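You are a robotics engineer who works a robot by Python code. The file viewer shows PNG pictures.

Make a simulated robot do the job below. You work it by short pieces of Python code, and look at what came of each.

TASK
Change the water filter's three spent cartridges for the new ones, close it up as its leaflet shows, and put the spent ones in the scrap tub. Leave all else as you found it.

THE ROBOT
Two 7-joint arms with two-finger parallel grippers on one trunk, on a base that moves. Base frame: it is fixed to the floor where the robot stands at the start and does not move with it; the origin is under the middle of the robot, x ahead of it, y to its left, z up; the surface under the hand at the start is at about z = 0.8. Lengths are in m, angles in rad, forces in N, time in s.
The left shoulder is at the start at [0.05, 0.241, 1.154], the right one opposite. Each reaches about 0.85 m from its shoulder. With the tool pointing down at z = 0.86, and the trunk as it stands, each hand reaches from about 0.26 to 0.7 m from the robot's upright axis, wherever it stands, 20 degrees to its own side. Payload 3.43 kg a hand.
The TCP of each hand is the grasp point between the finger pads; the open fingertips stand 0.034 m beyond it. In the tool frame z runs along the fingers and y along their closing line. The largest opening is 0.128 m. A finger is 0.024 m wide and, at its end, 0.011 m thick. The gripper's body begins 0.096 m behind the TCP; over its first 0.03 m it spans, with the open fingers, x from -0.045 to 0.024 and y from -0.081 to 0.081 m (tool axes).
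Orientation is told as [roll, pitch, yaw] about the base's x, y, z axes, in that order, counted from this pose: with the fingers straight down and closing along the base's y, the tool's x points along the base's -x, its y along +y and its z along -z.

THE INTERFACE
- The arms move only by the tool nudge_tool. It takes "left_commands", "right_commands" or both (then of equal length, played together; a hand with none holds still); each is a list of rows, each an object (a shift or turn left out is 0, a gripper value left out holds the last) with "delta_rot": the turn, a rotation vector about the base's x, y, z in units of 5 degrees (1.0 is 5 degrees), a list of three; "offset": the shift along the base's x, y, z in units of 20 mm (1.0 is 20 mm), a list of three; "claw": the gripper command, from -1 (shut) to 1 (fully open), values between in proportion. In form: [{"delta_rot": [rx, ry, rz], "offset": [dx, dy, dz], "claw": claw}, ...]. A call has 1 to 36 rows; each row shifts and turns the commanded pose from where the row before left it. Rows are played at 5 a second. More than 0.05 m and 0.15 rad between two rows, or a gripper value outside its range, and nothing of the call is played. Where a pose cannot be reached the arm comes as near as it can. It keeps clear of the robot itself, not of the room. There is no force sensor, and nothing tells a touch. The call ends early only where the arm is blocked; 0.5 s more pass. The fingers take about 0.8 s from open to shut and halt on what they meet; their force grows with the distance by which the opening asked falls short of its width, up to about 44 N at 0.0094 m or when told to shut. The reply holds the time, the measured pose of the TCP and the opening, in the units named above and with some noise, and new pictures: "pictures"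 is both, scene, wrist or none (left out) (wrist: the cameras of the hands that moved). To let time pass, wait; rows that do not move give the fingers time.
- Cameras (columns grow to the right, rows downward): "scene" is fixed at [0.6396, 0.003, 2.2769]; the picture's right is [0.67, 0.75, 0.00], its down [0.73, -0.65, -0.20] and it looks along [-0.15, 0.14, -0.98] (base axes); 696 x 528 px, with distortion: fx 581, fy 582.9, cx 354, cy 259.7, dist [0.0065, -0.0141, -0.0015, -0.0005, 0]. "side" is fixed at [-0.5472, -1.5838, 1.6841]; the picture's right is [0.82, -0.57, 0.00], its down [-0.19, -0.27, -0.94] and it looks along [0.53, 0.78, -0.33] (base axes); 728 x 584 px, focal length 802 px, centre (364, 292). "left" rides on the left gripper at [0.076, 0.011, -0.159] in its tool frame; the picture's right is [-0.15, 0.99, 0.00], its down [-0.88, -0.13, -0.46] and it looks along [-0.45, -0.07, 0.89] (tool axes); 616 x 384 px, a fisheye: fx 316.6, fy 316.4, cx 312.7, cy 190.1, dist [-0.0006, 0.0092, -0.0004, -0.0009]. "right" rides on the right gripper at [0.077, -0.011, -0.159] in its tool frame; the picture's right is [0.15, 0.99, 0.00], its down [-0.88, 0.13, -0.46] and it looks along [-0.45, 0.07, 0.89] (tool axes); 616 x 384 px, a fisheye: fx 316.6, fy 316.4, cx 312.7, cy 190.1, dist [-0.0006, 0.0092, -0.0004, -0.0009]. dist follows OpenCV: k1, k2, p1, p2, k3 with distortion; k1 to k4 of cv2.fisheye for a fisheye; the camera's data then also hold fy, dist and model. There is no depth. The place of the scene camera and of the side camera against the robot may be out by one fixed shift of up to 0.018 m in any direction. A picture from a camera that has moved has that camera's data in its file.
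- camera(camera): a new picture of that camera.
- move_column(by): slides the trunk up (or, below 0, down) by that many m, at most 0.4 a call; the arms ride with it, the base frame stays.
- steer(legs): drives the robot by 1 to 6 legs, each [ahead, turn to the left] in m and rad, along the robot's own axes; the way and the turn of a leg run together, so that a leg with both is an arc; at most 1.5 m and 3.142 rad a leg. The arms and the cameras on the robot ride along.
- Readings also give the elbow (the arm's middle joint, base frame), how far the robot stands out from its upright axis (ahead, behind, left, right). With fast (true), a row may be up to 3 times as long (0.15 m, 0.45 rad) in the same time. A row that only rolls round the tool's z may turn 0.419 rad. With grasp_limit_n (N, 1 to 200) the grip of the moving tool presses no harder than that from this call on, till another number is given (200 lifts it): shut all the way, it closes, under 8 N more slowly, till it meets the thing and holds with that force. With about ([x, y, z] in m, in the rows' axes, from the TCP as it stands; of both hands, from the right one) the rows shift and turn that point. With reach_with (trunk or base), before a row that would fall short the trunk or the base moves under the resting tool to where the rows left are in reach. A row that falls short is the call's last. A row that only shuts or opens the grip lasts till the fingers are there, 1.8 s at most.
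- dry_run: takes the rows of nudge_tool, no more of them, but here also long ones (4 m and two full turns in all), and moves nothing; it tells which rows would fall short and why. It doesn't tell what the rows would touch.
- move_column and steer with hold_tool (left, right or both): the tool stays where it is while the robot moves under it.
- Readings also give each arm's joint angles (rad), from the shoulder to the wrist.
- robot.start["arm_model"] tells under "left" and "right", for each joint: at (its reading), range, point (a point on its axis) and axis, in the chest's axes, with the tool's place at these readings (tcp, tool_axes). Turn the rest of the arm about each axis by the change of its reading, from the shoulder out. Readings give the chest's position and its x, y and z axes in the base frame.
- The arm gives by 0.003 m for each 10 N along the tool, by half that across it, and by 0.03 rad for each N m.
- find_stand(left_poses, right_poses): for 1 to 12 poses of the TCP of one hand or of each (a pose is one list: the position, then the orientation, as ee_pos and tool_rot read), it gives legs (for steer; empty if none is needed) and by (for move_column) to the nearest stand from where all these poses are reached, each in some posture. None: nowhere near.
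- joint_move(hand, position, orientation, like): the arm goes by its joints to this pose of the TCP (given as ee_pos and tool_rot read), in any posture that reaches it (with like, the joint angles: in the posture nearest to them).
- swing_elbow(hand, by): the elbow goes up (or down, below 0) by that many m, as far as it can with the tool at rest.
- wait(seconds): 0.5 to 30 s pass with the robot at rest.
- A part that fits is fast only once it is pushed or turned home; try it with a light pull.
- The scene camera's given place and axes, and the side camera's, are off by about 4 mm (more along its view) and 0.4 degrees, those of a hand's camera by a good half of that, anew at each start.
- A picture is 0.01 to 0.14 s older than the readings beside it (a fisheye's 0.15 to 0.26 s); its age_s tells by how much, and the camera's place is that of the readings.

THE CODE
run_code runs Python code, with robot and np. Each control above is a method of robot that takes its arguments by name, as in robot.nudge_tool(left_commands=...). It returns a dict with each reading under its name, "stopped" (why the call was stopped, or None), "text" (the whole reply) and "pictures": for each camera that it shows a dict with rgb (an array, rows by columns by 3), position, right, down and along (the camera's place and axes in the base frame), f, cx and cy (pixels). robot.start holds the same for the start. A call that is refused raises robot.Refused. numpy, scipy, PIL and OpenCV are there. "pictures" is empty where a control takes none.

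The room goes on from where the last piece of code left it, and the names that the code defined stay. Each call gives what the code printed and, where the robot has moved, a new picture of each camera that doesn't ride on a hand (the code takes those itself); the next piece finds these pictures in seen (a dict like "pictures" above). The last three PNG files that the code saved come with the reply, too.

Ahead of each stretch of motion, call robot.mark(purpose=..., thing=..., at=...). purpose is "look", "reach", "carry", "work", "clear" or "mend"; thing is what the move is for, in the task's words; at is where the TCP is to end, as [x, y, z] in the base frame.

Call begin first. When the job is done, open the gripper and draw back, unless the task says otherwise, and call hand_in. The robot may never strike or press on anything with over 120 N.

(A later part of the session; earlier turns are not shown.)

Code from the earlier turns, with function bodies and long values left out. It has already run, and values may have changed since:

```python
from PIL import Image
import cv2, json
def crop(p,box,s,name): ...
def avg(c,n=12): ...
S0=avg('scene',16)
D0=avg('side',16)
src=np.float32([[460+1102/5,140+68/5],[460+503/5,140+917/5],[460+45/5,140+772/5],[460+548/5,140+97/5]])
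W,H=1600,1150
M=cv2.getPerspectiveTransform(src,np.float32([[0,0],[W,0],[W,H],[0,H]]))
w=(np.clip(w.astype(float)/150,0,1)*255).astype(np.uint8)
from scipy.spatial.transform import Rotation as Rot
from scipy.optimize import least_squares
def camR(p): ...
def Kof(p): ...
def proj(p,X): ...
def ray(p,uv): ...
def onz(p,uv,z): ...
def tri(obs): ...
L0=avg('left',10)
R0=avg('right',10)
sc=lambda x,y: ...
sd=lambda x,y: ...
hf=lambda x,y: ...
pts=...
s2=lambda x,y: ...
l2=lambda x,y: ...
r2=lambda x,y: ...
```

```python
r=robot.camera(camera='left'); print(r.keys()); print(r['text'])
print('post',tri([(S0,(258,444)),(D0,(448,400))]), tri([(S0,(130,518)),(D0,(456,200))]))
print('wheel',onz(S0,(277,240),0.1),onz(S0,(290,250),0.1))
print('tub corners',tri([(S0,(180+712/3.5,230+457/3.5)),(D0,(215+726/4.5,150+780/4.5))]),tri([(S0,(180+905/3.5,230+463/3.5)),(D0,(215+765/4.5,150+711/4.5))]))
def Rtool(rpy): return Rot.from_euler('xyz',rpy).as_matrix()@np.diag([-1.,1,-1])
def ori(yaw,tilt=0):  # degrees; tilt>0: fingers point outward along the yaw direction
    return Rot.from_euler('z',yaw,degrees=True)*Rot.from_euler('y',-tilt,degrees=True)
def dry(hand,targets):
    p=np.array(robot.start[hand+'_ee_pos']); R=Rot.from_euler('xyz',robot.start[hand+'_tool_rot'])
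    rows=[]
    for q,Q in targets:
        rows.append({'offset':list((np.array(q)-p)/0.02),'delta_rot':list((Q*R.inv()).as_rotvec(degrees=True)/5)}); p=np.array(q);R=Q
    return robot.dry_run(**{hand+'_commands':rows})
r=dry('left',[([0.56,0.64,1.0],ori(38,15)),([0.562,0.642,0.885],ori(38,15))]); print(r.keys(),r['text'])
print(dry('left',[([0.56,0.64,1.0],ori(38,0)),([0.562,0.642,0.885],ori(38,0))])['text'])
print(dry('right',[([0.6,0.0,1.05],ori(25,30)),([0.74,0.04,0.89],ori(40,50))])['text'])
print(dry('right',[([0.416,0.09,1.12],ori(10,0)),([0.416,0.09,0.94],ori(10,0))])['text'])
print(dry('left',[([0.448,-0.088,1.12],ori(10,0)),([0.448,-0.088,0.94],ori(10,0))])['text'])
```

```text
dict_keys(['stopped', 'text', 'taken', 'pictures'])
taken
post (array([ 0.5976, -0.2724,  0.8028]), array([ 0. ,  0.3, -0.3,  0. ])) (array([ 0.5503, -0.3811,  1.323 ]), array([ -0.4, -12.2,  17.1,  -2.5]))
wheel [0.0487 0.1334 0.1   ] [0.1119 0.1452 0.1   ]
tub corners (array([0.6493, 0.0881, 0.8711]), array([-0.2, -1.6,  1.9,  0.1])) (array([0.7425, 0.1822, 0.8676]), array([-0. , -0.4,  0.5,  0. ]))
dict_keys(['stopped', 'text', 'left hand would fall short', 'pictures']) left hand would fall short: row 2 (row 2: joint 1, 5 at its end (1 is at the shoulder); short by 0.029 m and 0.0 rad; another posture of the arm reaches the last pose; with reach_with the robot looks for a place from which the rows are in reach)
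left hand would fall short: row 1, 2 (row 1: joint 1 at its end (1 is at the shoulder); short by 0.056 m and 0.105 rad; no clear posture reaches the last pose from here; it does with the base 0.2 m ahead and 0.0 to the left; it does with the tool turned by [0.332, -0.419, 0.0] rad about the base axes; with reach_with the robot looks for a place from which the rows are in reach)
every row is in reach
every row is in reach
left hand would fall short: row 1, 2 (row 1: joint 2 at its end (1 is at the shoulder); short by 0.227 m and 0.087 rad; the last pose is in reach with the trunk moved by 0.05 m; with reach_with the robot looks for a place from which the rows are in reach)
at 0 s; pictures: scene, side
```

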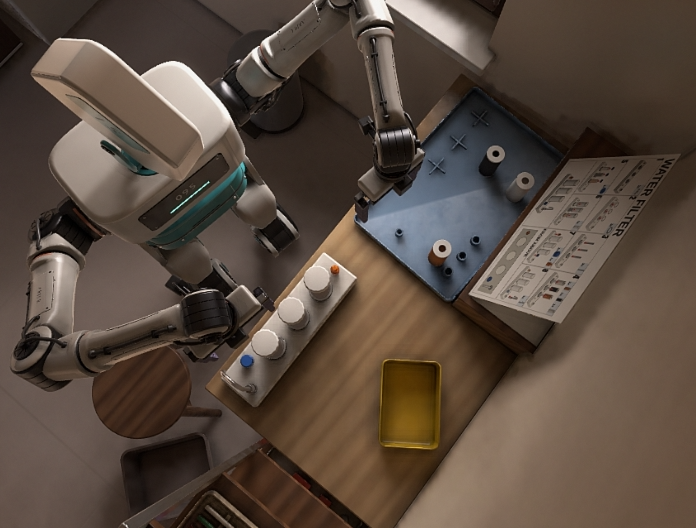

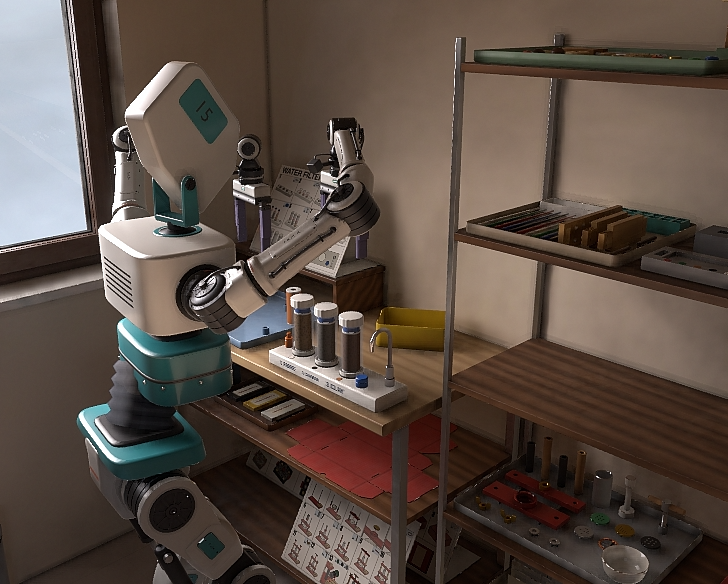

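```python
AM=robot.start['arm_model']
def fk(hand,q,chest=np.array([0,0,1.1533]),full=False):
    m=AM[hand]; R=np.eye(3); t=np.zeros(3); pts=[]; axs=[]
    for i in range(7):
        a=np.array(m['axis'][i]); a/=np.linalg.norm(a); p=np.array(m['point'][i])
        pts.append(R@p+t+chest); axs.append(R@a)
        Ri=Rot.from_rotvec(a*(q[i]-m['at'][i])).as_matrix()
        t=R@(p-Ri@p)+t; R=R@Ri
    T=np.array(m['tool_axes']).T
    if full: return R@np.array(m['tcp'])+t+chest,R@T,np.array(pts),np.array(axs)
    return R@np.array(m['tcp'])+t+chest,R@T
T0=np.diag([-1.,1,-1])
def ik(hand,p,Q,q0,chest=np.array([0,0,1.1533]),w=0.003,margin=0.03):
    rg=np.array(AM[hand]['range']); Rt=Q.as_matrix()@T0; q0=np.array(q0,float)
    def f(q):
        a,b=fk(hand,q,chest)
        return np.r_[a-p,0.3*Rot.from_matrix(b@Rt.T).as_rotvec(),w*(q-q0)]
    r=least_squares(f,np.clip(q0,rg[:,0]+margin+1e-3,rg[:,1]-margin-1e-3),bounds=(rg[:,0]+margin,rg[:,1]-margin))
    return r.x,np.linalg.norm(r.fun[:6])
qL=np.array(AM['left']['at']); qR=np.array(AM['right']['at'])
H=[np.array([0.4161,0.0898]),np.array([0.4318,0.0006]),np.array([0.4479,-0.0877])]
qLb=np.array([2.0,0.7,-1.5,1.7,2.1,-1.6,0.6])
for ch in [1.1533,1.22]:
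  for name,q0 in [('A',qL),]:
    for h in H:
      for z in [0.94,1.12]:
        for yaw,tilt in [(-30,0),(-30,20)]:
            q,e=ik('left',np.r_[h,z],ori(yaw,tilt),q0,chest=np.array([0,0,ch]))
            print(ch,name,h,z,yaw,tilt,np.round(q,2),round(e,4),np.round(fk('left',q,np.array([0,0,ch]),True)[2][3],2))
ps=np.array([robot.camera(camera='left')['pictures']['left']['position'] for i in range(8)]); print(ps)
```

```text
1.1533 A [0.4161 0.0898] 0.94 -30 0 [-1.12  2.54  1.15  1.99  1.85 -1.22  0.74] 0.037 [0.29 0.4  1.26]
1.1533 A [0.4161 0.0898] 0.94 -30 20 [-1.07  2.54  1.06  2.18  1.48 -0.98  1.06] 0.0001 [0.29 0.4  1.27]
1.1533 A [0.4161 0.0898] 1.12 -30 0 [-1.06  2.54  1.57  1.78  2.05 -1.68  0.7 ] 0.0364 [0.28 0.4  1.28]
1.1533 A [0.4161 0.0898] 1.12 -30 20 [-0.66  2.54  1.17  1.98  2.07 -1.2   0.71] 0.0001 [0.22 0.4  1.36]
1.1533 A [0.4318 0.0006] 0.94 -30 0 [-1.12  2.54  1.19  2.02  1.84 -1.11  0.78] 0.1069 [0.29 0.4  1.26]
1.1533 A [0.4318 0.0006] 0.94 -30 20 [-1.12  2.54  1.15  2.16  1.48 -0.94  1.05] 0.0673 [0.29 0.4  1.26]
1.1533 A [0.4318 0.0006] 1.12 -30 0 [-1.07  2.54  1.57  1.85  2.03 -1.51  0.75] 0.1048 [0.28 0.4  1.28]
1.1533 A [0.4318 0.0006] 1.12 -30 20 [-1.04  2.54  1.57  1.98  1.82 -1.33  0.88] 0.0575 [0.28 0.4  1.29]
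1.1533 A [ 0.4479 -0.0877] 0.94 -30 0 [-1.12  2.54  1.21  2.04  1.84 -1.    0.81] 0.1781 [0.29 0.4  1.26]
1.1533 A [ 0.4479 -0.0877] 0.94 -30 20 [-1.12  2.54  1.18  2.15  1.48 -0.84  1.04] 0.1407 [0.29 0.4  1.26]
1.1533 A [ 0.4479 -0.0877] 1.12 -30 0 [-1.1   2.54  1.57  1.89  2.   -1.34  0.79] 0.1737 [0.29 0.4  1.27]
1.1533 A [ 0.4479 -0.0877] 1.12 -30 20 [-1.09  2.54  1.57  2.01  1.76 -1.18  0.91] 0.1288 [0.29 0.4  1.28]
1.22 A [0.4161 0.0898] 0.94 -30 0 [-1.12  2.54  0.96  2.04  1.76 -1.01  0.75] 0.0559 [0.29 0.4  1.32]
1.22 A [0.4161 0.0898] 0.94 -30 20 [-1.12  2.54  0.88  2.2   1.27 -0.82  1.15] 0.0194 [0.29 0.4  1.32]
1.22 A [0.4161 0.0898] 1.12 -30 0 [-1.12  2.54  1.47  1.87  1.96 -1.56  0.73] 0.0283 [0.29 0.4  1.33]
1.22 A [0.4161 0.0898] 1.12 -30 20 [-0.75  2.54  1.09  2.1   1.91 -1.06  0.82] 0.0001 [0.24 0.4  1.41]
1.22 A [0.4318 0.0006] 0.94 -30 0 [-1.12  2.54  1.02  2.06  1.76 -0.94  0.8 ] 0.124 [0.29 0.4  1.33]
1.22 A [0.4318 0.0006] 0.94 -30 20 [-1.12  2.54  0.97  2.19  1.33 -0.77  1.12] 0.089 [0.29 0.4  1.32]
1.22 A [0.4318 0.0006] 1.12 -30 0 [-1.12  2.54  1.46  1.92  1.96 -1.39  0.77] 0.0982 [0.29 0.4  1.33]
1.22 A [0.4318 0.0006] 1.12 -30 20 [-1.12  2.54  1.48  2.06  1.69 -1.23  0.95] 0.0532 [0.29 0.4  1.33]
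1.22 A [ 0.4479 -0.0877] 0.94 -30 0 [-1.12  2.54  1.07  2.08  1.76 -0.86  0.83] 0.1942 [0.29 0.4  1.33]
1.22 A [ 0.4479 -0.0877] 0.94 -30 20 [-1.12  2.54  1.02  2.17  1.37 -0.71  1.1 ] 0.1609 [0.29 0.4  1.33]
1.22 A [ 0.4479 -0.0877] 1.12 -30 0 [-1.12  2.54  1.45  1.95  1.94 -1.23  0.8 ] 0.1688 [0.29 0.4  1.33]
1.22 A [ 0.4479 -0.0877] 1.12 -30 20 [-1.12  2.54  1.45  2.07  1.66 -1.07  0.96] 0.1261 [0.29 0.4  1.33]
[[0.3245 0.3254 1.2692]
 [0.3245 0.3254 1.2692]
 [0.3245 0.3254 1.2692]
 [0.3245 0.3254 1.2692]
 [0.3245 0.3254 1.2692]
 [0.3245 0.3254 1.2692]
 [0.3245 0.3254 1.2692]
 [0.3245 0.3254 1.2692]]
at 0 s; pictures: none, as the robot has not moved
```

```python
print('sill',onz(S0,(490,60),0.9),onz(S0,(400,0),0.9),onz(S0,(490,60),1.0))
print('riser',onz(S0,s2(1100,350),0.935),onz(S0,s2(510,1115),0.935))
pt=np.array([0.51,0.60,1.13]); Qt=ori(10,25)
for q0 in [[2.0,0.9,-1.5,1.0,1.5,-1.6,0.6],[1.9,1.0,-1.2,1.0,1.5,-1.6,0.3],[1.6,0.9,-0.8,1.0,1.0,-1.6,0.3]]:
    qb,e=ik('left',pt,Qt,q0,w=0.001)
    print(np.round(qb,2),e)
    for s in np.linspace(0,1,9):
        a,b,pts,ax=fk('left',qL+(qb-qL)*s,full=True)
        print('  ',round(s,2),np.round(a,3),np.round(b[:,2],2),'elbow',np.round(pts[3],3))
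```

```text
sill [0.2692 0.8086 0.9   ] [-0.0149  0.7524  0.9   ] [0.2961 0.7501 1.    ]
riser [0.5801 0.7651 0.935 ] [0.6592 0.2894 0.935 ]
[ 2.01  1.26 -1.51  1.16  1.47 -1.63  0.05] 2.8036052237200082e-06
   0.0 [0.402 0.314 1.109] [ 0.  0. -1.] elbow [0.142 0.463 1.351]
   0.12 [0.406 0.414 1.147] [ 0.16  0.   -0.99] elbow [0.08  0.492 1.334]
   0.25 [0.39  0.5   1.156] [ 0.28 -0.02 -0.96] elbow [0.036 0.516 1.298]
   0.38 [0.378 0.562 1.138] [ 0.36 -0.05 -0.93] elbow [0.015 0.534 1.251]
   0.5 [0.381 0.596 1.105] [ 0.4  -0.1  -0.91] elbow [0.02  0.546 1.205]
   0.62 [0.405 0.606 1.077] [ 0.41 -0.13 -0.9 ] elbow [0.045 0.551 1.172]
   0.75 [0.442 0.603 1.066] [ 0.41 -0.13 -0.9 ] elbow [0.082 0.55  1.16 ]
   0.88 [0.481 0.597 1.083] [ 0.41 -0.06 -0.91] elbow [0.121 0.543 1.17 ]
   1.0 [0.51 0.6  1.13] [ 0.42  0.07 -0.91] elbow [0.151 0.531 1.203]
[ 1.85  1.25 -1.28  1.16  1.39 -1.68  0.04] 1.706808136152173e-06
   0.0 [0.402 0.314 1.109] [ 0.  0. -1.] elbow [0.142 0.463 1.351]
   0.12 [0.408 0.411 1.148] [ 0.17  0.01 -0.99] elbow [0.083 0.492 1.334]
   0.25 [0.395 0.496 1.16 ] [ 0.28  0.   -0.96] elbow [0.042 0.516 1.298]
   0.38 [0.382 0.56  1.147] [ 0.36 -0.02 -0.93] elbow [0.021 0.534 1.253]
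   0.5 [0.383 0.598 1.118] [ 0.4  -0.06 -0.92] elbow [0.024 0.546 1.209]
   0.62 [0.404 0.613 1.09 ] [ 0.41 -0.09 -0.91] elbow [0.047 0.551 1.175]
   0.75 [0.438 0.612 1.077] [ 0.41 -0.09 -0.91] elbow [0.083 0.55  1.158]
   0.88 [0.477 0.604 1.089] [ 0.41 -0.04 -0.91] elbow [0.124 0.543 1.164]
   1.0 [0.51 0.6  1.13] [ 0.42  0.07 -0.91] elbow [0.158 0.53  1.191]
[ 1.53  1.19 -0.78  1.16  1.19 -1.81  0.  ] 2.5603128628170536e-06
   0.0 [0.402 0.314 1.109] [ 0.  0. -1.] elbow [0.142 0.463 1.351]
   0.12 [0.412 0.406 1.15 ] [ 0.17  0.02 -0.99] elbow [0.09  0.493 1.331]
   0.25 [0.404 0.489 1.168] [ 0.29  0.03 -0.96] elbow [0.053 0.517 1.296]
   0.38 [0.392 0.556 1.163] [ 0.37  0.03 -0.93] elbow [0.035 0.535 1.253]
   0.5 [0.39  0.6   1.141] [ 0.41  0.01 -0.91] elbow [0.037 0.547 1.209]
   0.62 [0.405 0.623 1.115] [ 0.42 -0.01 -0.91] elbow [0.058 0.551 1.172]
   0.75 [0.434 0.626 1.099] [ 0.43 -0.02 -0.9 ] elbow [0.094 0.549 1.15 ]
   0.88 [0.472 0.616 1.102] [ 0.42  0.01 -0.91] elbow [0.137 0.539 1.146]
   1.0 [0.51 0.6  1.13] [ 0.42  0.07 -0.91] elbow [0.179 0.523 1.163]
at 0 s; pictures: none, as the robot has not moved
```

```python
qb,e=ik('left',pt,Qt,[2.0,0.9,-1.5,1.0,1.5,-1.6,0.6],w=0.001)
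robot.mark(purpose='reach',thing='new white cartridge',at=list(pt))
r=robot.joint_move(hand='left',position=list(pt),orientation=list(Qt.as_euler('xyz')),like=list(qb))
print(r['text'])
L1=avg('left',10)
Image.fromarray(L1['rgb']).resize((1540,960),Image.LANCZOS).save('a.png')
```

```text
time_s: 4.9
left_ee_pos: [0.5099, 0.5989, 1.1291]
left_tool_rot: [0.006, -0.438, 0.175]
left_opening: 0.1278
left_joint angles: [1.955, 1.255, -1.419, 1.152, 1.436, -1.656, 0.045]
left_elbow: [0.156, 0.5316, 1.1984]
right_ee_pos: [0.4308, -0.0908, 1.1934]
right_tool_rot: [0.001, -0.002, 0.0]
right_opening: 0.1277
right_joint angles: [2.196, 0.374, -1.559, 1.386, 2.119, -1.894, 1.11]
right_elbow: [0.2896, -0.3379, 1.3246]
trunk travel left (down, up): [-0.325, 0.076]
robot x, y, heading: [-0.0018, -0.0019, 0.002]
stands out: [0.548, 0.28, 0.68, 0.397]
chest position: [-0.0002, -0.0003, 1.151]
chest axes: [[1.0, 0.0, -0.0001], [0.0, 1.0, 0.0001], [0.0001, -0.0001, 1.0]]
at 5 s; pictures: scene, side, a.png
```

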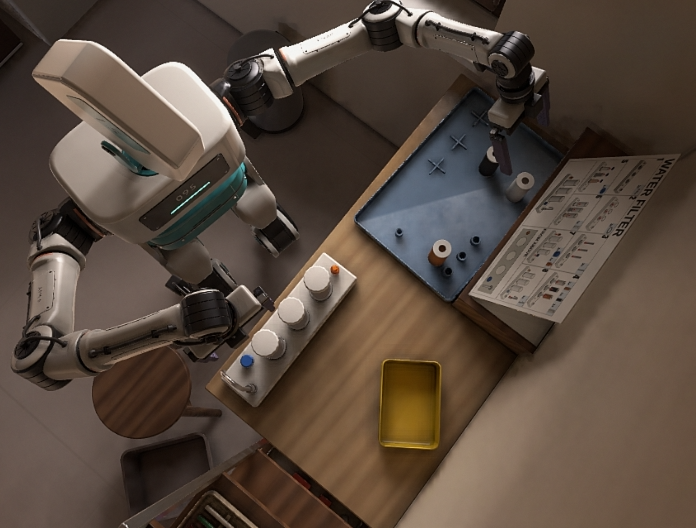

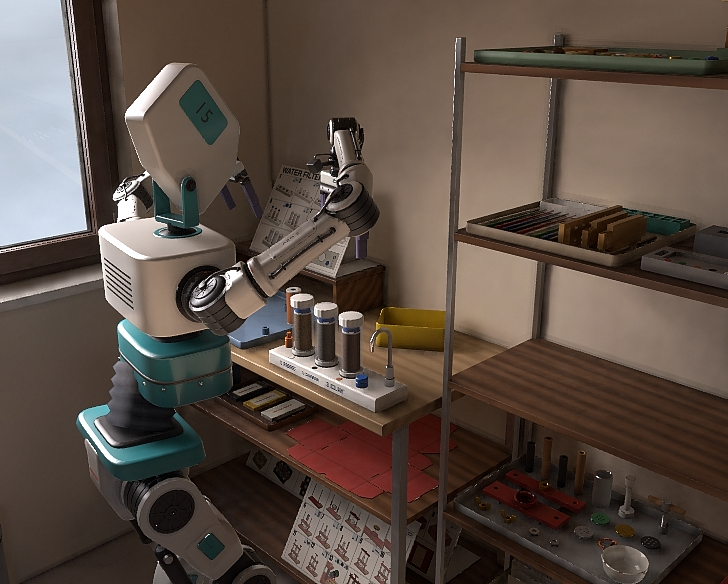

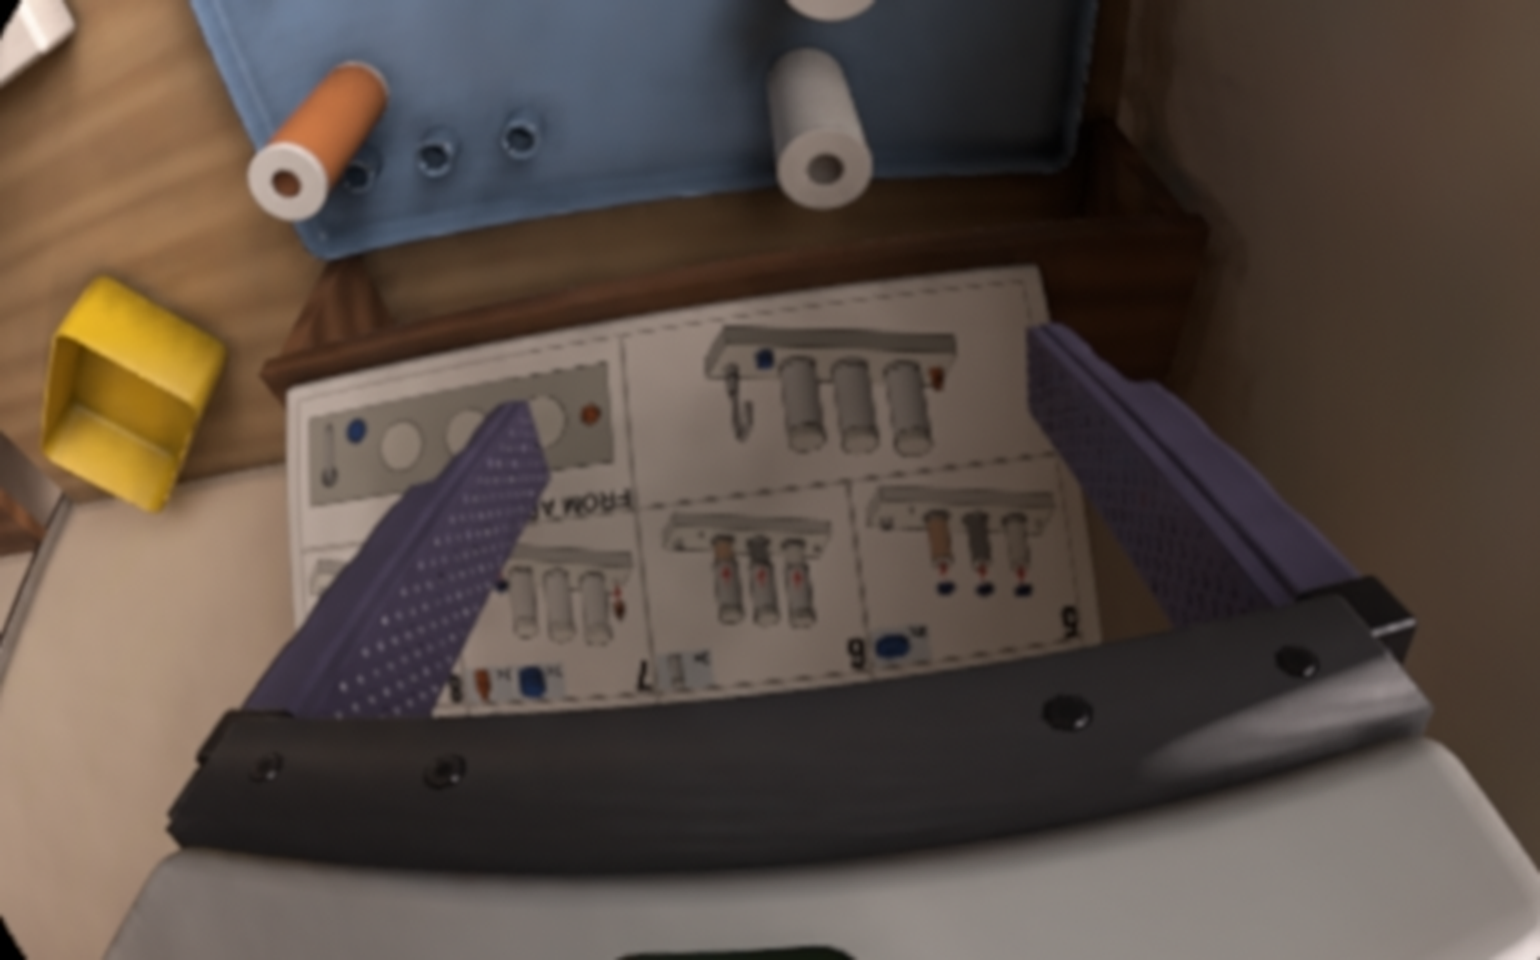

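```python
im=Image.fromarray((np.clip(L1['rgb'].astype(float)*1.7,0,255)).astype(np.uint8)).crop((245,175,445,290)).rotate(180).resize((1600,920),Image.BICUBIC); im.save('a.png')
crop(L1,(290,0,370,100),10,'b.png')
crop(L1,(85,10,225,105),10,'c.png')
```

```text
at 5 s; pictures: a.png, b.png, c.png
```

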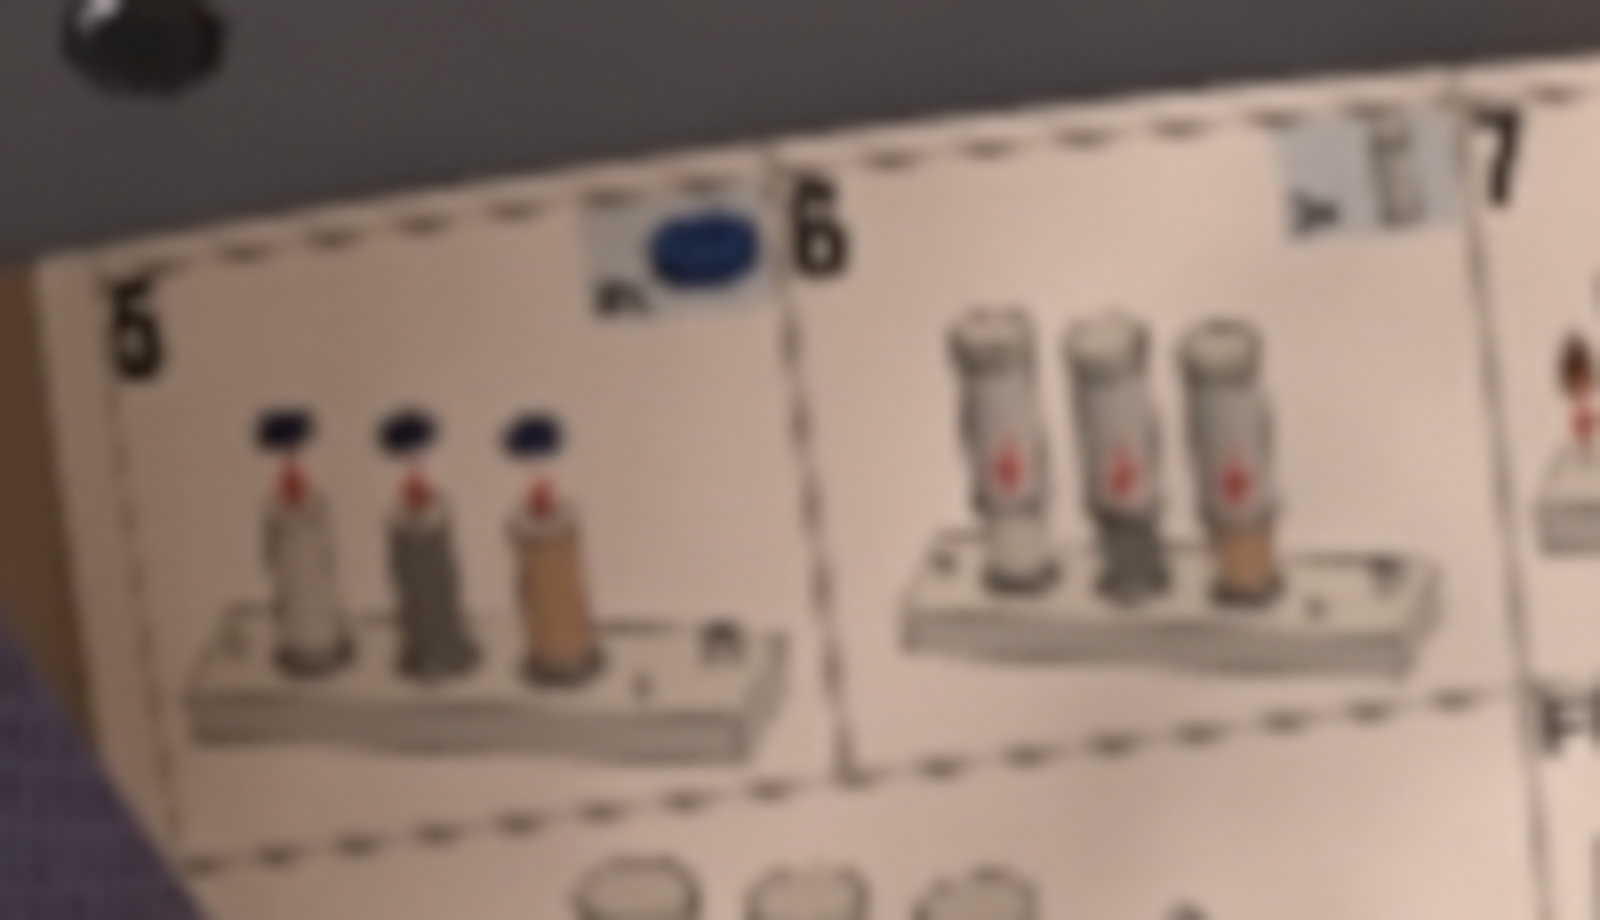

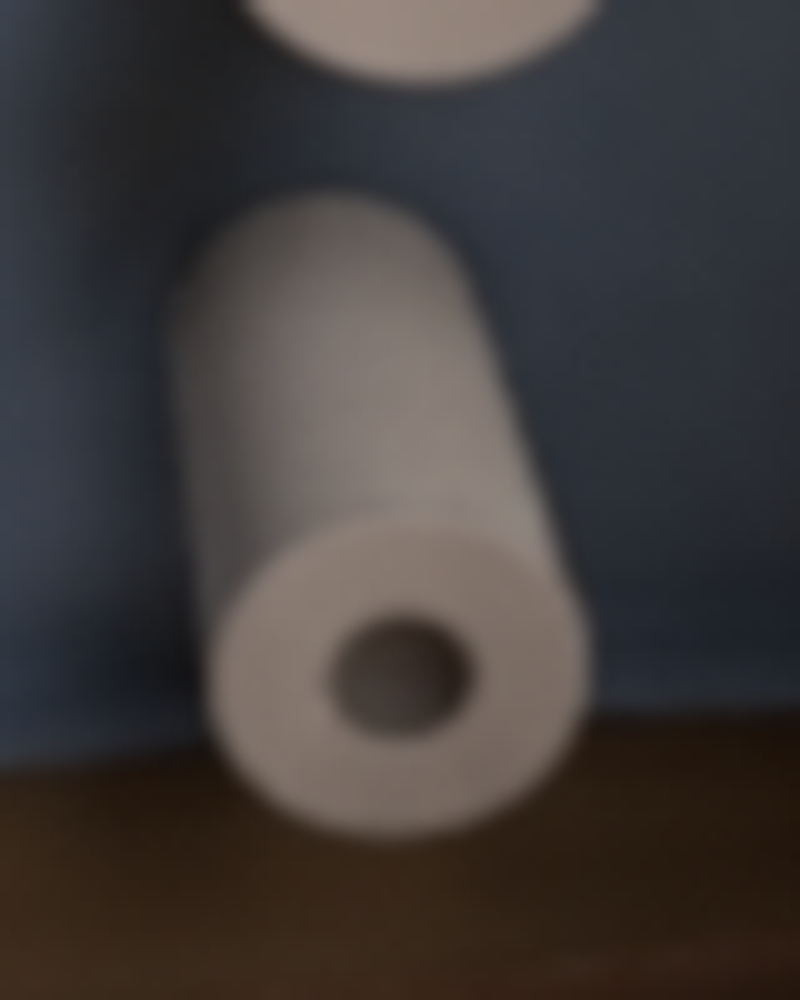

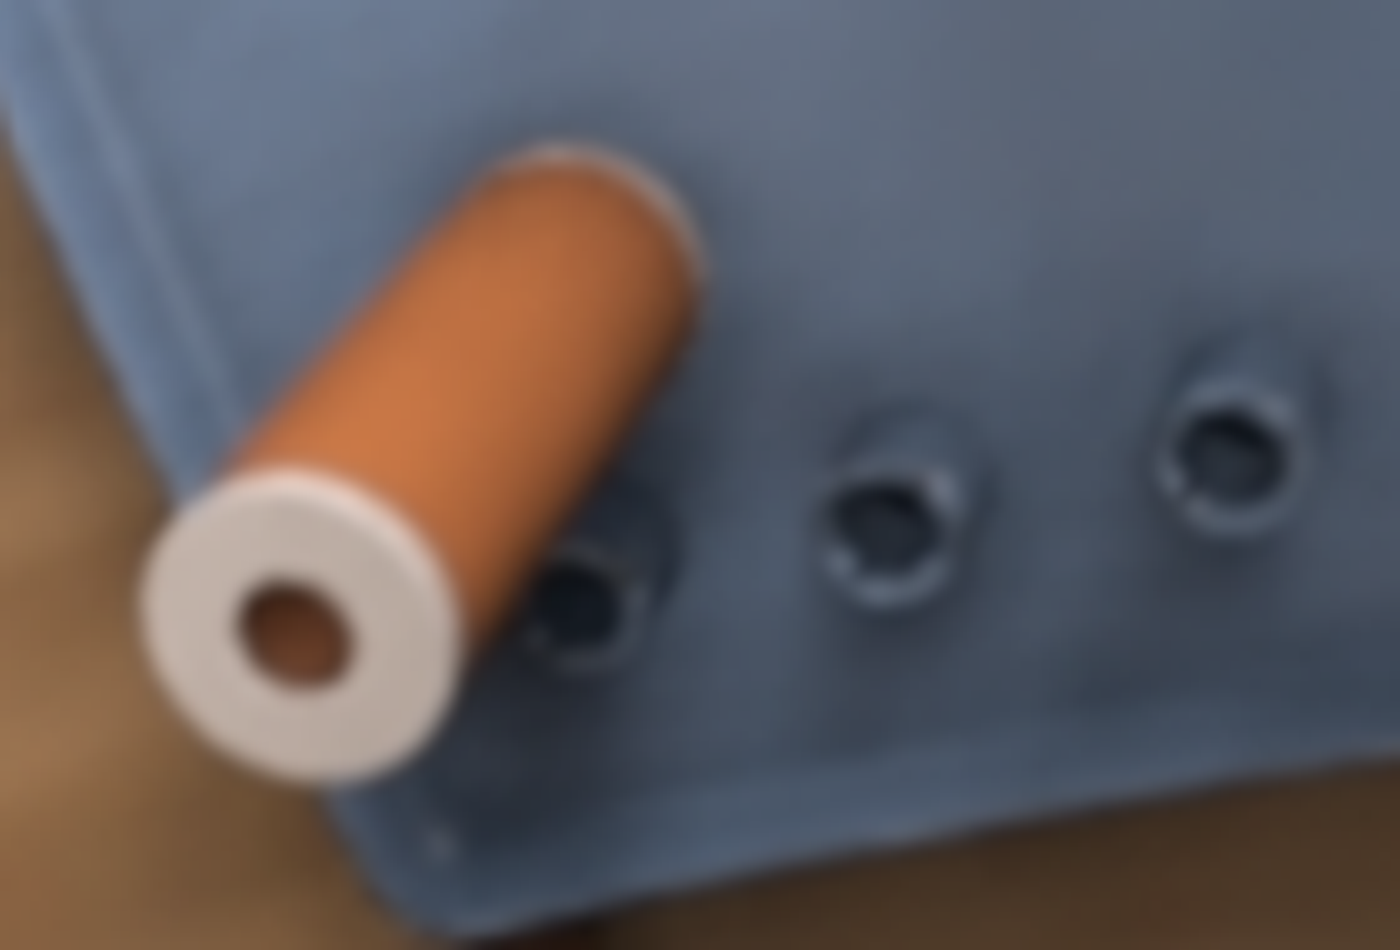

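```python
from scipy.spatial.transform import Slerp
from scipy.ndimage import map_coordinates, gaussian_filter1d
LAST=r
CMD={'left':[pt.copy(),Qt,0.128],'right':[np.array([0.4309,-0.0909,1.1935]),ori(0,0),0.128]}
def clawv(w): return float(np.clip(2*w/0.128-1,-1,1))
def plan(hand,wps,v=0.2,acc=0.5,blend=0.04,wmax=0.62,vend=None):
    """wps: list of (pos, ori or None, opening or None). Rounded polyline, smooth speed."""
    p,Q,w=CMD[hand]; Ps=[np.array(p)];Qs=[Q];Ws=[w]
    for a in wps:
        Ps.append(np.array(a[0],float)); Qs.append(a[1] if len(a)>1 and a[1] is not None else Qs[-1]); Ws.append(a[2] if len(a)>2 and a[2] is not None else Ws[-1])
    Ps=np.array(Ps); n=len(Ps)
    seg=np.array([max(np.linalg.norm(Ps[i+1]-Ps[i]),(Qs[i+1]*Qs[i].inv()).magnitude()*v/wmax,1e-5) for i in range(n-1)])
    S=np.r_[0,np.cumsum(seg)]; Lg=S[-1]
    bl=[0]+[min(blend if np.isscalar(blend) else blend[i-1],seg[i-1]*(0.5 if i>1 else 0.95),seg[i]*(0.5 if i<n-2 else 0.95)) for i in range(1,n-1)]+[0]
    def lin(s): return np.array([np.interp(s,S,Ps[:,k]) for k in range(3)])
    def pos(s):
        for i in range(1,n-1):
            if bl[i]>0 and abs(s-S[i])<bl[i]:
                u=(s-S[i]+bl[i])/(2*bl[i]); return (1-u)**2*lin(S[i]-bl[i])+2*u*(1-u)*Ps[i]+u*u*lin(S[i]+bl[i])
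        return lin(s)
    ss=np.linspace(0,Lg,600); vv=np.minimum(v,np.minimum(np.sqrt(2*acc*(ss+1e-5)),np.sqrt(2*acc*(Lg-ss+1e-5))))
    if vend is not None: vv=np.minimum(vv,np.sqrt(vend[0]**2+2*acc*np.maximum(Lg-vend[1]-ss,0)))
    tt=np.r_[0,np.cumsum(np.diff(ss)/(0.5*(vv[1:]+vv[:-1])))]
    N=max(1,int(np.ceil(tt[-1]/0.2))); sk=np.interp(np.linspace(0,tt[-1],N+1)[1:],tt,ss)
    sl=Slerp(S,Rot.concatenate(Qs))
    return [(pos(s),sl(min(s,Lg)),float(np.interp(s,S,Ws))) for s in sk]
def torows(hand,tr):
    p,Q,w=CMD[hand]; rows=[]
    for q,R,ww in tr:
        rows.append({'offset':[float(x) for x in (q-p)/0.02],'delta_rot':[float(x) for x in (R*Q.inv()).as_rotvec(degrees=True)/5],'claw':clawv(ww)}); p=q;Q=R
    return rows
def show(r,hands=('left','right')):
    for h in hands:
        p=np.array(r[h+'_ee_pos']); Q=Rot.from_euler('xyz',r[h+'_tool_rot'])
        print(h,'pos',p,'err mm',np.round((p-CMD[h][0])*1000,1),'rot err',np.round((Q*CMD[h][1].inv()).as_rotvec(),4),'open',r[h+'_opening'],'q',r[h+'_joint angles'],'elbow',r[h+'_elbow'])
    print('t',r['time_s'],'stopped',r['stopped'],'chest',r['chest position'])
    ex=[k for k in r if k not in robot.start]
    for k in ex: print(k,r[k])
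def run(left=None,right=None,dry=False,**kw):
    global LAST
    trs={h:list(t) for h,t in [('left',left),('right',right)] if t}
    n=max(len(t) for t in trs.values())
    for h in trs: trs[h]+= [trs[h][-1]]*(n-len(trs[h]))
    a={h+'_commands':torows(h,t) for h,t in trs.items()}
    d=robot.dry_run(**a)
    if dry or 'every row is in reach' not in d['text']:
        print('DRY',n,d['text']); 
        if not dry: raise RuntimeError('not in reach')
        return d
    r=robot.nudge_tool(**a,**kw); LAST=r
    for h,t in trs.items(): CMD[h]=[np.array(t[-1][0]),t[-1][1],t[-1][2]]
    show(r,trs.keys())
    if r['stopped']: raise RuntimeError('stopped: '+str(r['stopped']))
    return r
def grip(hand,w,**kw): return run(**{hand:[(CMD[hand][0],CMD[hand][1],w)]},**kw)
def snap(hand,n=6):
    p=avg(hand,n); p['hand']=hand; p['tcp']=np.array(LAST[hand+'_ee_pos']); p['Q']=Rot.from_euler('xyz',LAST[hand+'_tool_rot']); return p
for p,h,rr in [(L0,'left',robot.start),(R0,'right',robot.start),(L1,'left',r)]:
    p['hand']=h; p['tcp']=np.array(rr[h+'_ee_pos']); p['Q']=Rot.from_euler('xyz',rr[h+'_tool_rot'])
def big(p,name,s=2.5): Image.fromarray(p['rgb']).resize((int(p['rgb'].shape[1]*s),int(p['rgb'].shape[0]*s)),Image.LANCZOS).save(name)
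QR=ori(40,0)
tgt=np.r_[H[0],1.05]
robot.mark(purpose='reach',thing='housing 1',at=list(tgt))
run(right=plan('right',[(np.r_[H[0],1.10],QR,0.078),(tgt,)]))
R1=snap('right'); big(R1,'a.png')
```

```text
right pos [0.4155 0.0876 1.0515] err mm [-0.6 -2.2  1.5] rot err [ 0.0062 -0.0027  0.0019] open 0.0782 q [1.934, -0.061, -1.592, 1.307, 1.93, -1.618, 0.674] elbow [0.3375, -0.2008, 1.2649]
t 7.1 stopped None chest [-0.0005, -0.001, 1.155]
right joints allow a turn about the tool's z of [2.618, -3.665]
at 7 s; pictures: scene, side, a.png
```

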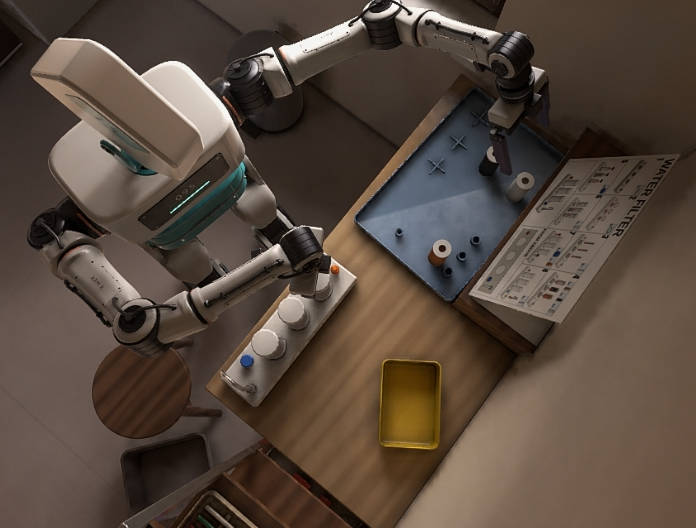

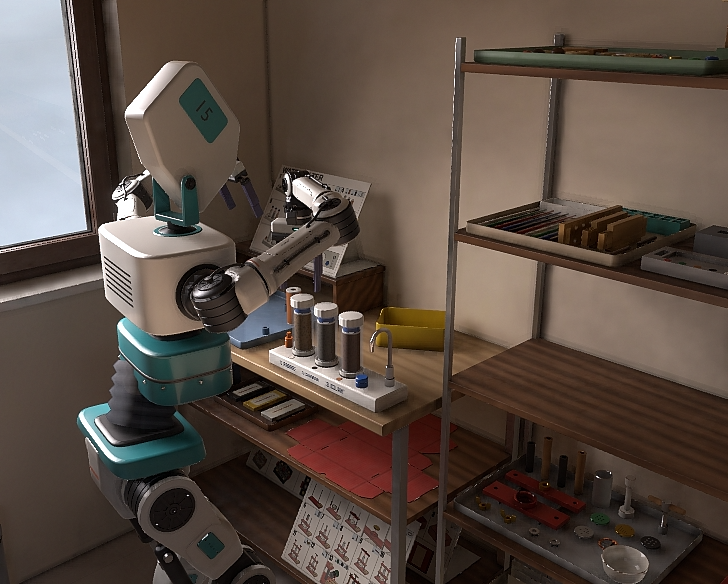

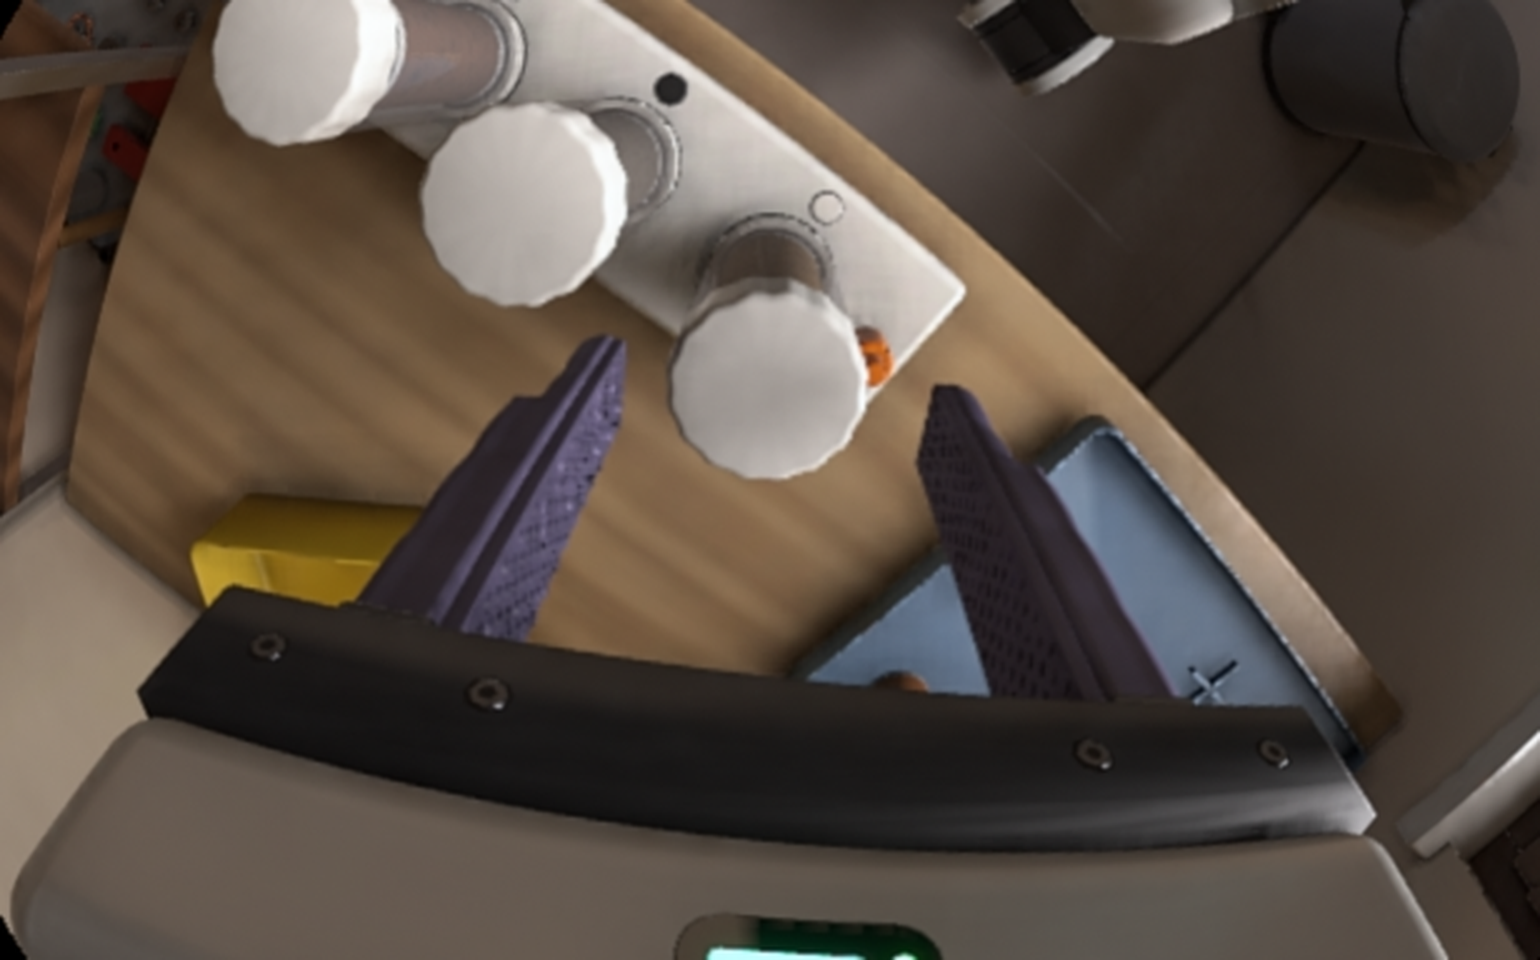

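```python
CORR={k:np.zeros(6) for k in ['left','right','scene','side']}
S0['hand']='scene'; D0['hand']='side'
def cor(p,c=None,extra=None):
    c=CORR[p['hand']] if c is None else c
    if extra is not None: c=c+extra
    R=camR(p); q=dict(p); q['position']=np.array(p['position'])+c[:3]@R
    R2=Rot.from_rotvec(c[3:]).as_matrix().T@R
    q['right'],q['down'],q['along']=R2; return q
def rays(p,uv):
    uv=np.atleast_2d(uv)
    if p.get('model')=='fisheye':
        x=(uv[:,0]-p['cx'])/p['f']; y=(uv[:,1]-p['cy'])/p['fy']; td=np.hypot(x,y)+1e-12; th=td.copy(); k=p['dist']
        for i in range(8): th=td/(1+k[0]*th**2+k[1]*th**4+k[2]*th**6+k[3]*th**8)
        v=np.c_[x/td*np.sin(th),y/td*np.sin(th),np.cos(th)]
    else:
        d=np.array(p['dist'],float) if p.get('model')=='radial' else np.zeros(5)
        q=cv2.undistortPoints(uv.reshape(-1,1,2).astype(float),Kof(p),d).reshape(-1,2); v=np.c_[q,np.ones(len(q))]; v/=np.linalg.norm(v,axis=1)[:,None]
    return v@camR(p)
def circ(C,r,a): return np.c_[C[0]+r*np.cos(a),C[1]+r*np.sin(a),np.full(len(a),C[2])]
def edges(p,C,r,sign=0,span=None,win=3.5,n=48,thr=4,iters=2):
    """edge pixels of a level circle. sign=+1: brighter inside. span: half angle (deg) round the far side (negative: near side)"""
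    q=cor(p); img=p['rgb'].astype(float); C=np.array(C,float)
    far=np.arctan2(C[1]-q['position'][1],C[0]-q['position'][0])
    if span is None: a=np.linspace(0,2*np.pi,n,endpoint=False)
    elif np.isscalar(span): a=far+(np.pi if span<0 else 0)+np.radians(np.linspace(-abs(span),abs(span),n))
    else: a=far+np.radians(np.array(span,float))
    u0=proj(q,circ(C,r,a)); tg=proj(q,circ(C,r,a+0.01))-u0; nr=np.c_[tg[:,1],-tg[:,0]]; nr/=np.linalg.norm(nr,axis=1)[:,None]
    nr*=np.sign(np.sum(nr*(u0-proj(q,C)),1))[:,None]
    for it in range(iters):
        t=np.arange(-win-1,win+1.01,0.1); out=[];ok=[]
        for u,m in zip(u0,nr):
            pts=u+t[:,None]*m
            if pts.min()<0 or pts[:,0].max()>img.shape[1]-1 or pts[:,1].max()>img.shape[0]-1: out.append(u);ok.append(False);continue
            pr=np.array([map_coordinates(img[:,:,k],[pts[:,1],pts[:,0]],order=1) for k in range(3)])
            g=gaussian_filter1d(pr,5,axis=1,order=1)*10
            s=np.linalg.norm(g,axis=0)/1.732 if sign==0 else -sign*g.mean(0)
            s=s[10:-10]; i=np.argmax(s); out.append(u+t[10+i]*m); ok.append(s[i]>thr and 0<i<len(s)-1)
        out=np.array(out); ok=np.array(ok)
        if it<iters-1 and ok.sum()>5:
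            d=np.sum((out-u0)*nr,1)[ok]; f=least_squares(lambda x:np.r_[nr[ok]@x-d,0.3*x],np.zeros(2),loss='soft_l1',f_scale=0.5).x
            u0=u0+f; win=min(win,2.2)
    return out[ok]
def cres(q,C,r,uv):
    d=rays(q,uv); X=q['position']+d*((C[2]-q['position'][2])/d[:,2])[:,None]
    a=np.arctan2(X[:,1]-C[1],X[:,0]-C[0]); u0=proj(q,circ(C,r,a)); tg=proj(q,circ(C,r,a+0.01))-u0
    nr=np.c_[tg[:,1],-tg[:,0]]; nr/=np.linalg.norm(nr,axis=1)[:,None]
    return np.sum((uv-u0)*nr,1)
def overlay(p,items,box,s,name,pts=None):
    x0,y0,x1,y1=box; im=np.array(Image.fromarray(p['rgb']).crop(box).resize((int((x1-x0)*s),int((y1-y0)*s)),Image.BICUBIC)); q=cor(p)
    f=lambda u:np.round(((u-[x0,y0])+0.5)*s-0.5).astype(np.int32)
    for C,r in items:
        for u in f(proj(q,circ(C,r,np.linspace(0,2*np.pi,60)))): cv2.circle(im,tuple(int(x) for x in u),1,(0,255,0),-1)
    if pts is not None:
        for u in f(np.array(pts)): cv2.circle(im,tuple(int(x) for x in u),2,(255,0,0),-1)
    if name: Image.fromarray(im).save(name)
    return im
FE={'H1':np.r_[H[0],0.994],'H2':np.r_[H[1],0.994],'H3':np.r_[H[2],0.994],
    'd1':np.array([0.3765,0.0819,0.842]),'d2':np.array([0.3928,-0.0068,0.842]),'d3':np.array([0.4083,-0.0954,0.842]),
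    'cO':np.array([0.5488,0.3693,0.9085]),'cB':np.array([0.4619,0.6363,0.908]),'cW':np.array([0.562,0.642,0.907])}
RAD={'H':0.028,'dot':0.006,'c':0.02,'hole':0.0075}
OBS=[]
def add(p,f,rad,**kw):
    uv=edges(p,FE[f],RAD[rad],**kw)
    if len(uv)>8: OBS.append((p,f,rad,uv))
    else: print('few',p['hand'],f,rad)
    return uv
for p in [S0,L0,R0,R1]:
    for f in ['H1','H2','H3']: add(p,f,'H',sign=1,span=85,win=4.5)
for p in [L0,R0,R1]: add(p,'d2','dot',sign=-1)
for p in [L0,R0]: add(p,'d3','dot',sign=-1)
for p,fs in [(S0,['cO','cB','cW']),(L0,['cO','cB','cW']),(L1,['cO','cW']),(R0,['cO'])]:
    for f in fs: add(p,f,'c',sign=1,span=85); add(p,f,'hole',sign=-1,win=2.5)
def obsview(p,name,s=2.5,box=None):
    o=[x for x in OBS if x[0] is p]
    return overlay(p,[(FE[f],RAD[r]) for _,f,r,_ in o],box or (0,0,p['rgb'].shape[1],p['rgb'].shape[0]),s,name,np.vstack([x[3] for x in o]))
obsview(R1,'a.png',4,(60,0,420,220)); obsview(L0,'b.png',2.5,(0,80,616,280)); obsview(R0,'c.png',4,(230,40,616,260))
```

```text
at 7 s; pictures: a.png, b.png, c.png
```

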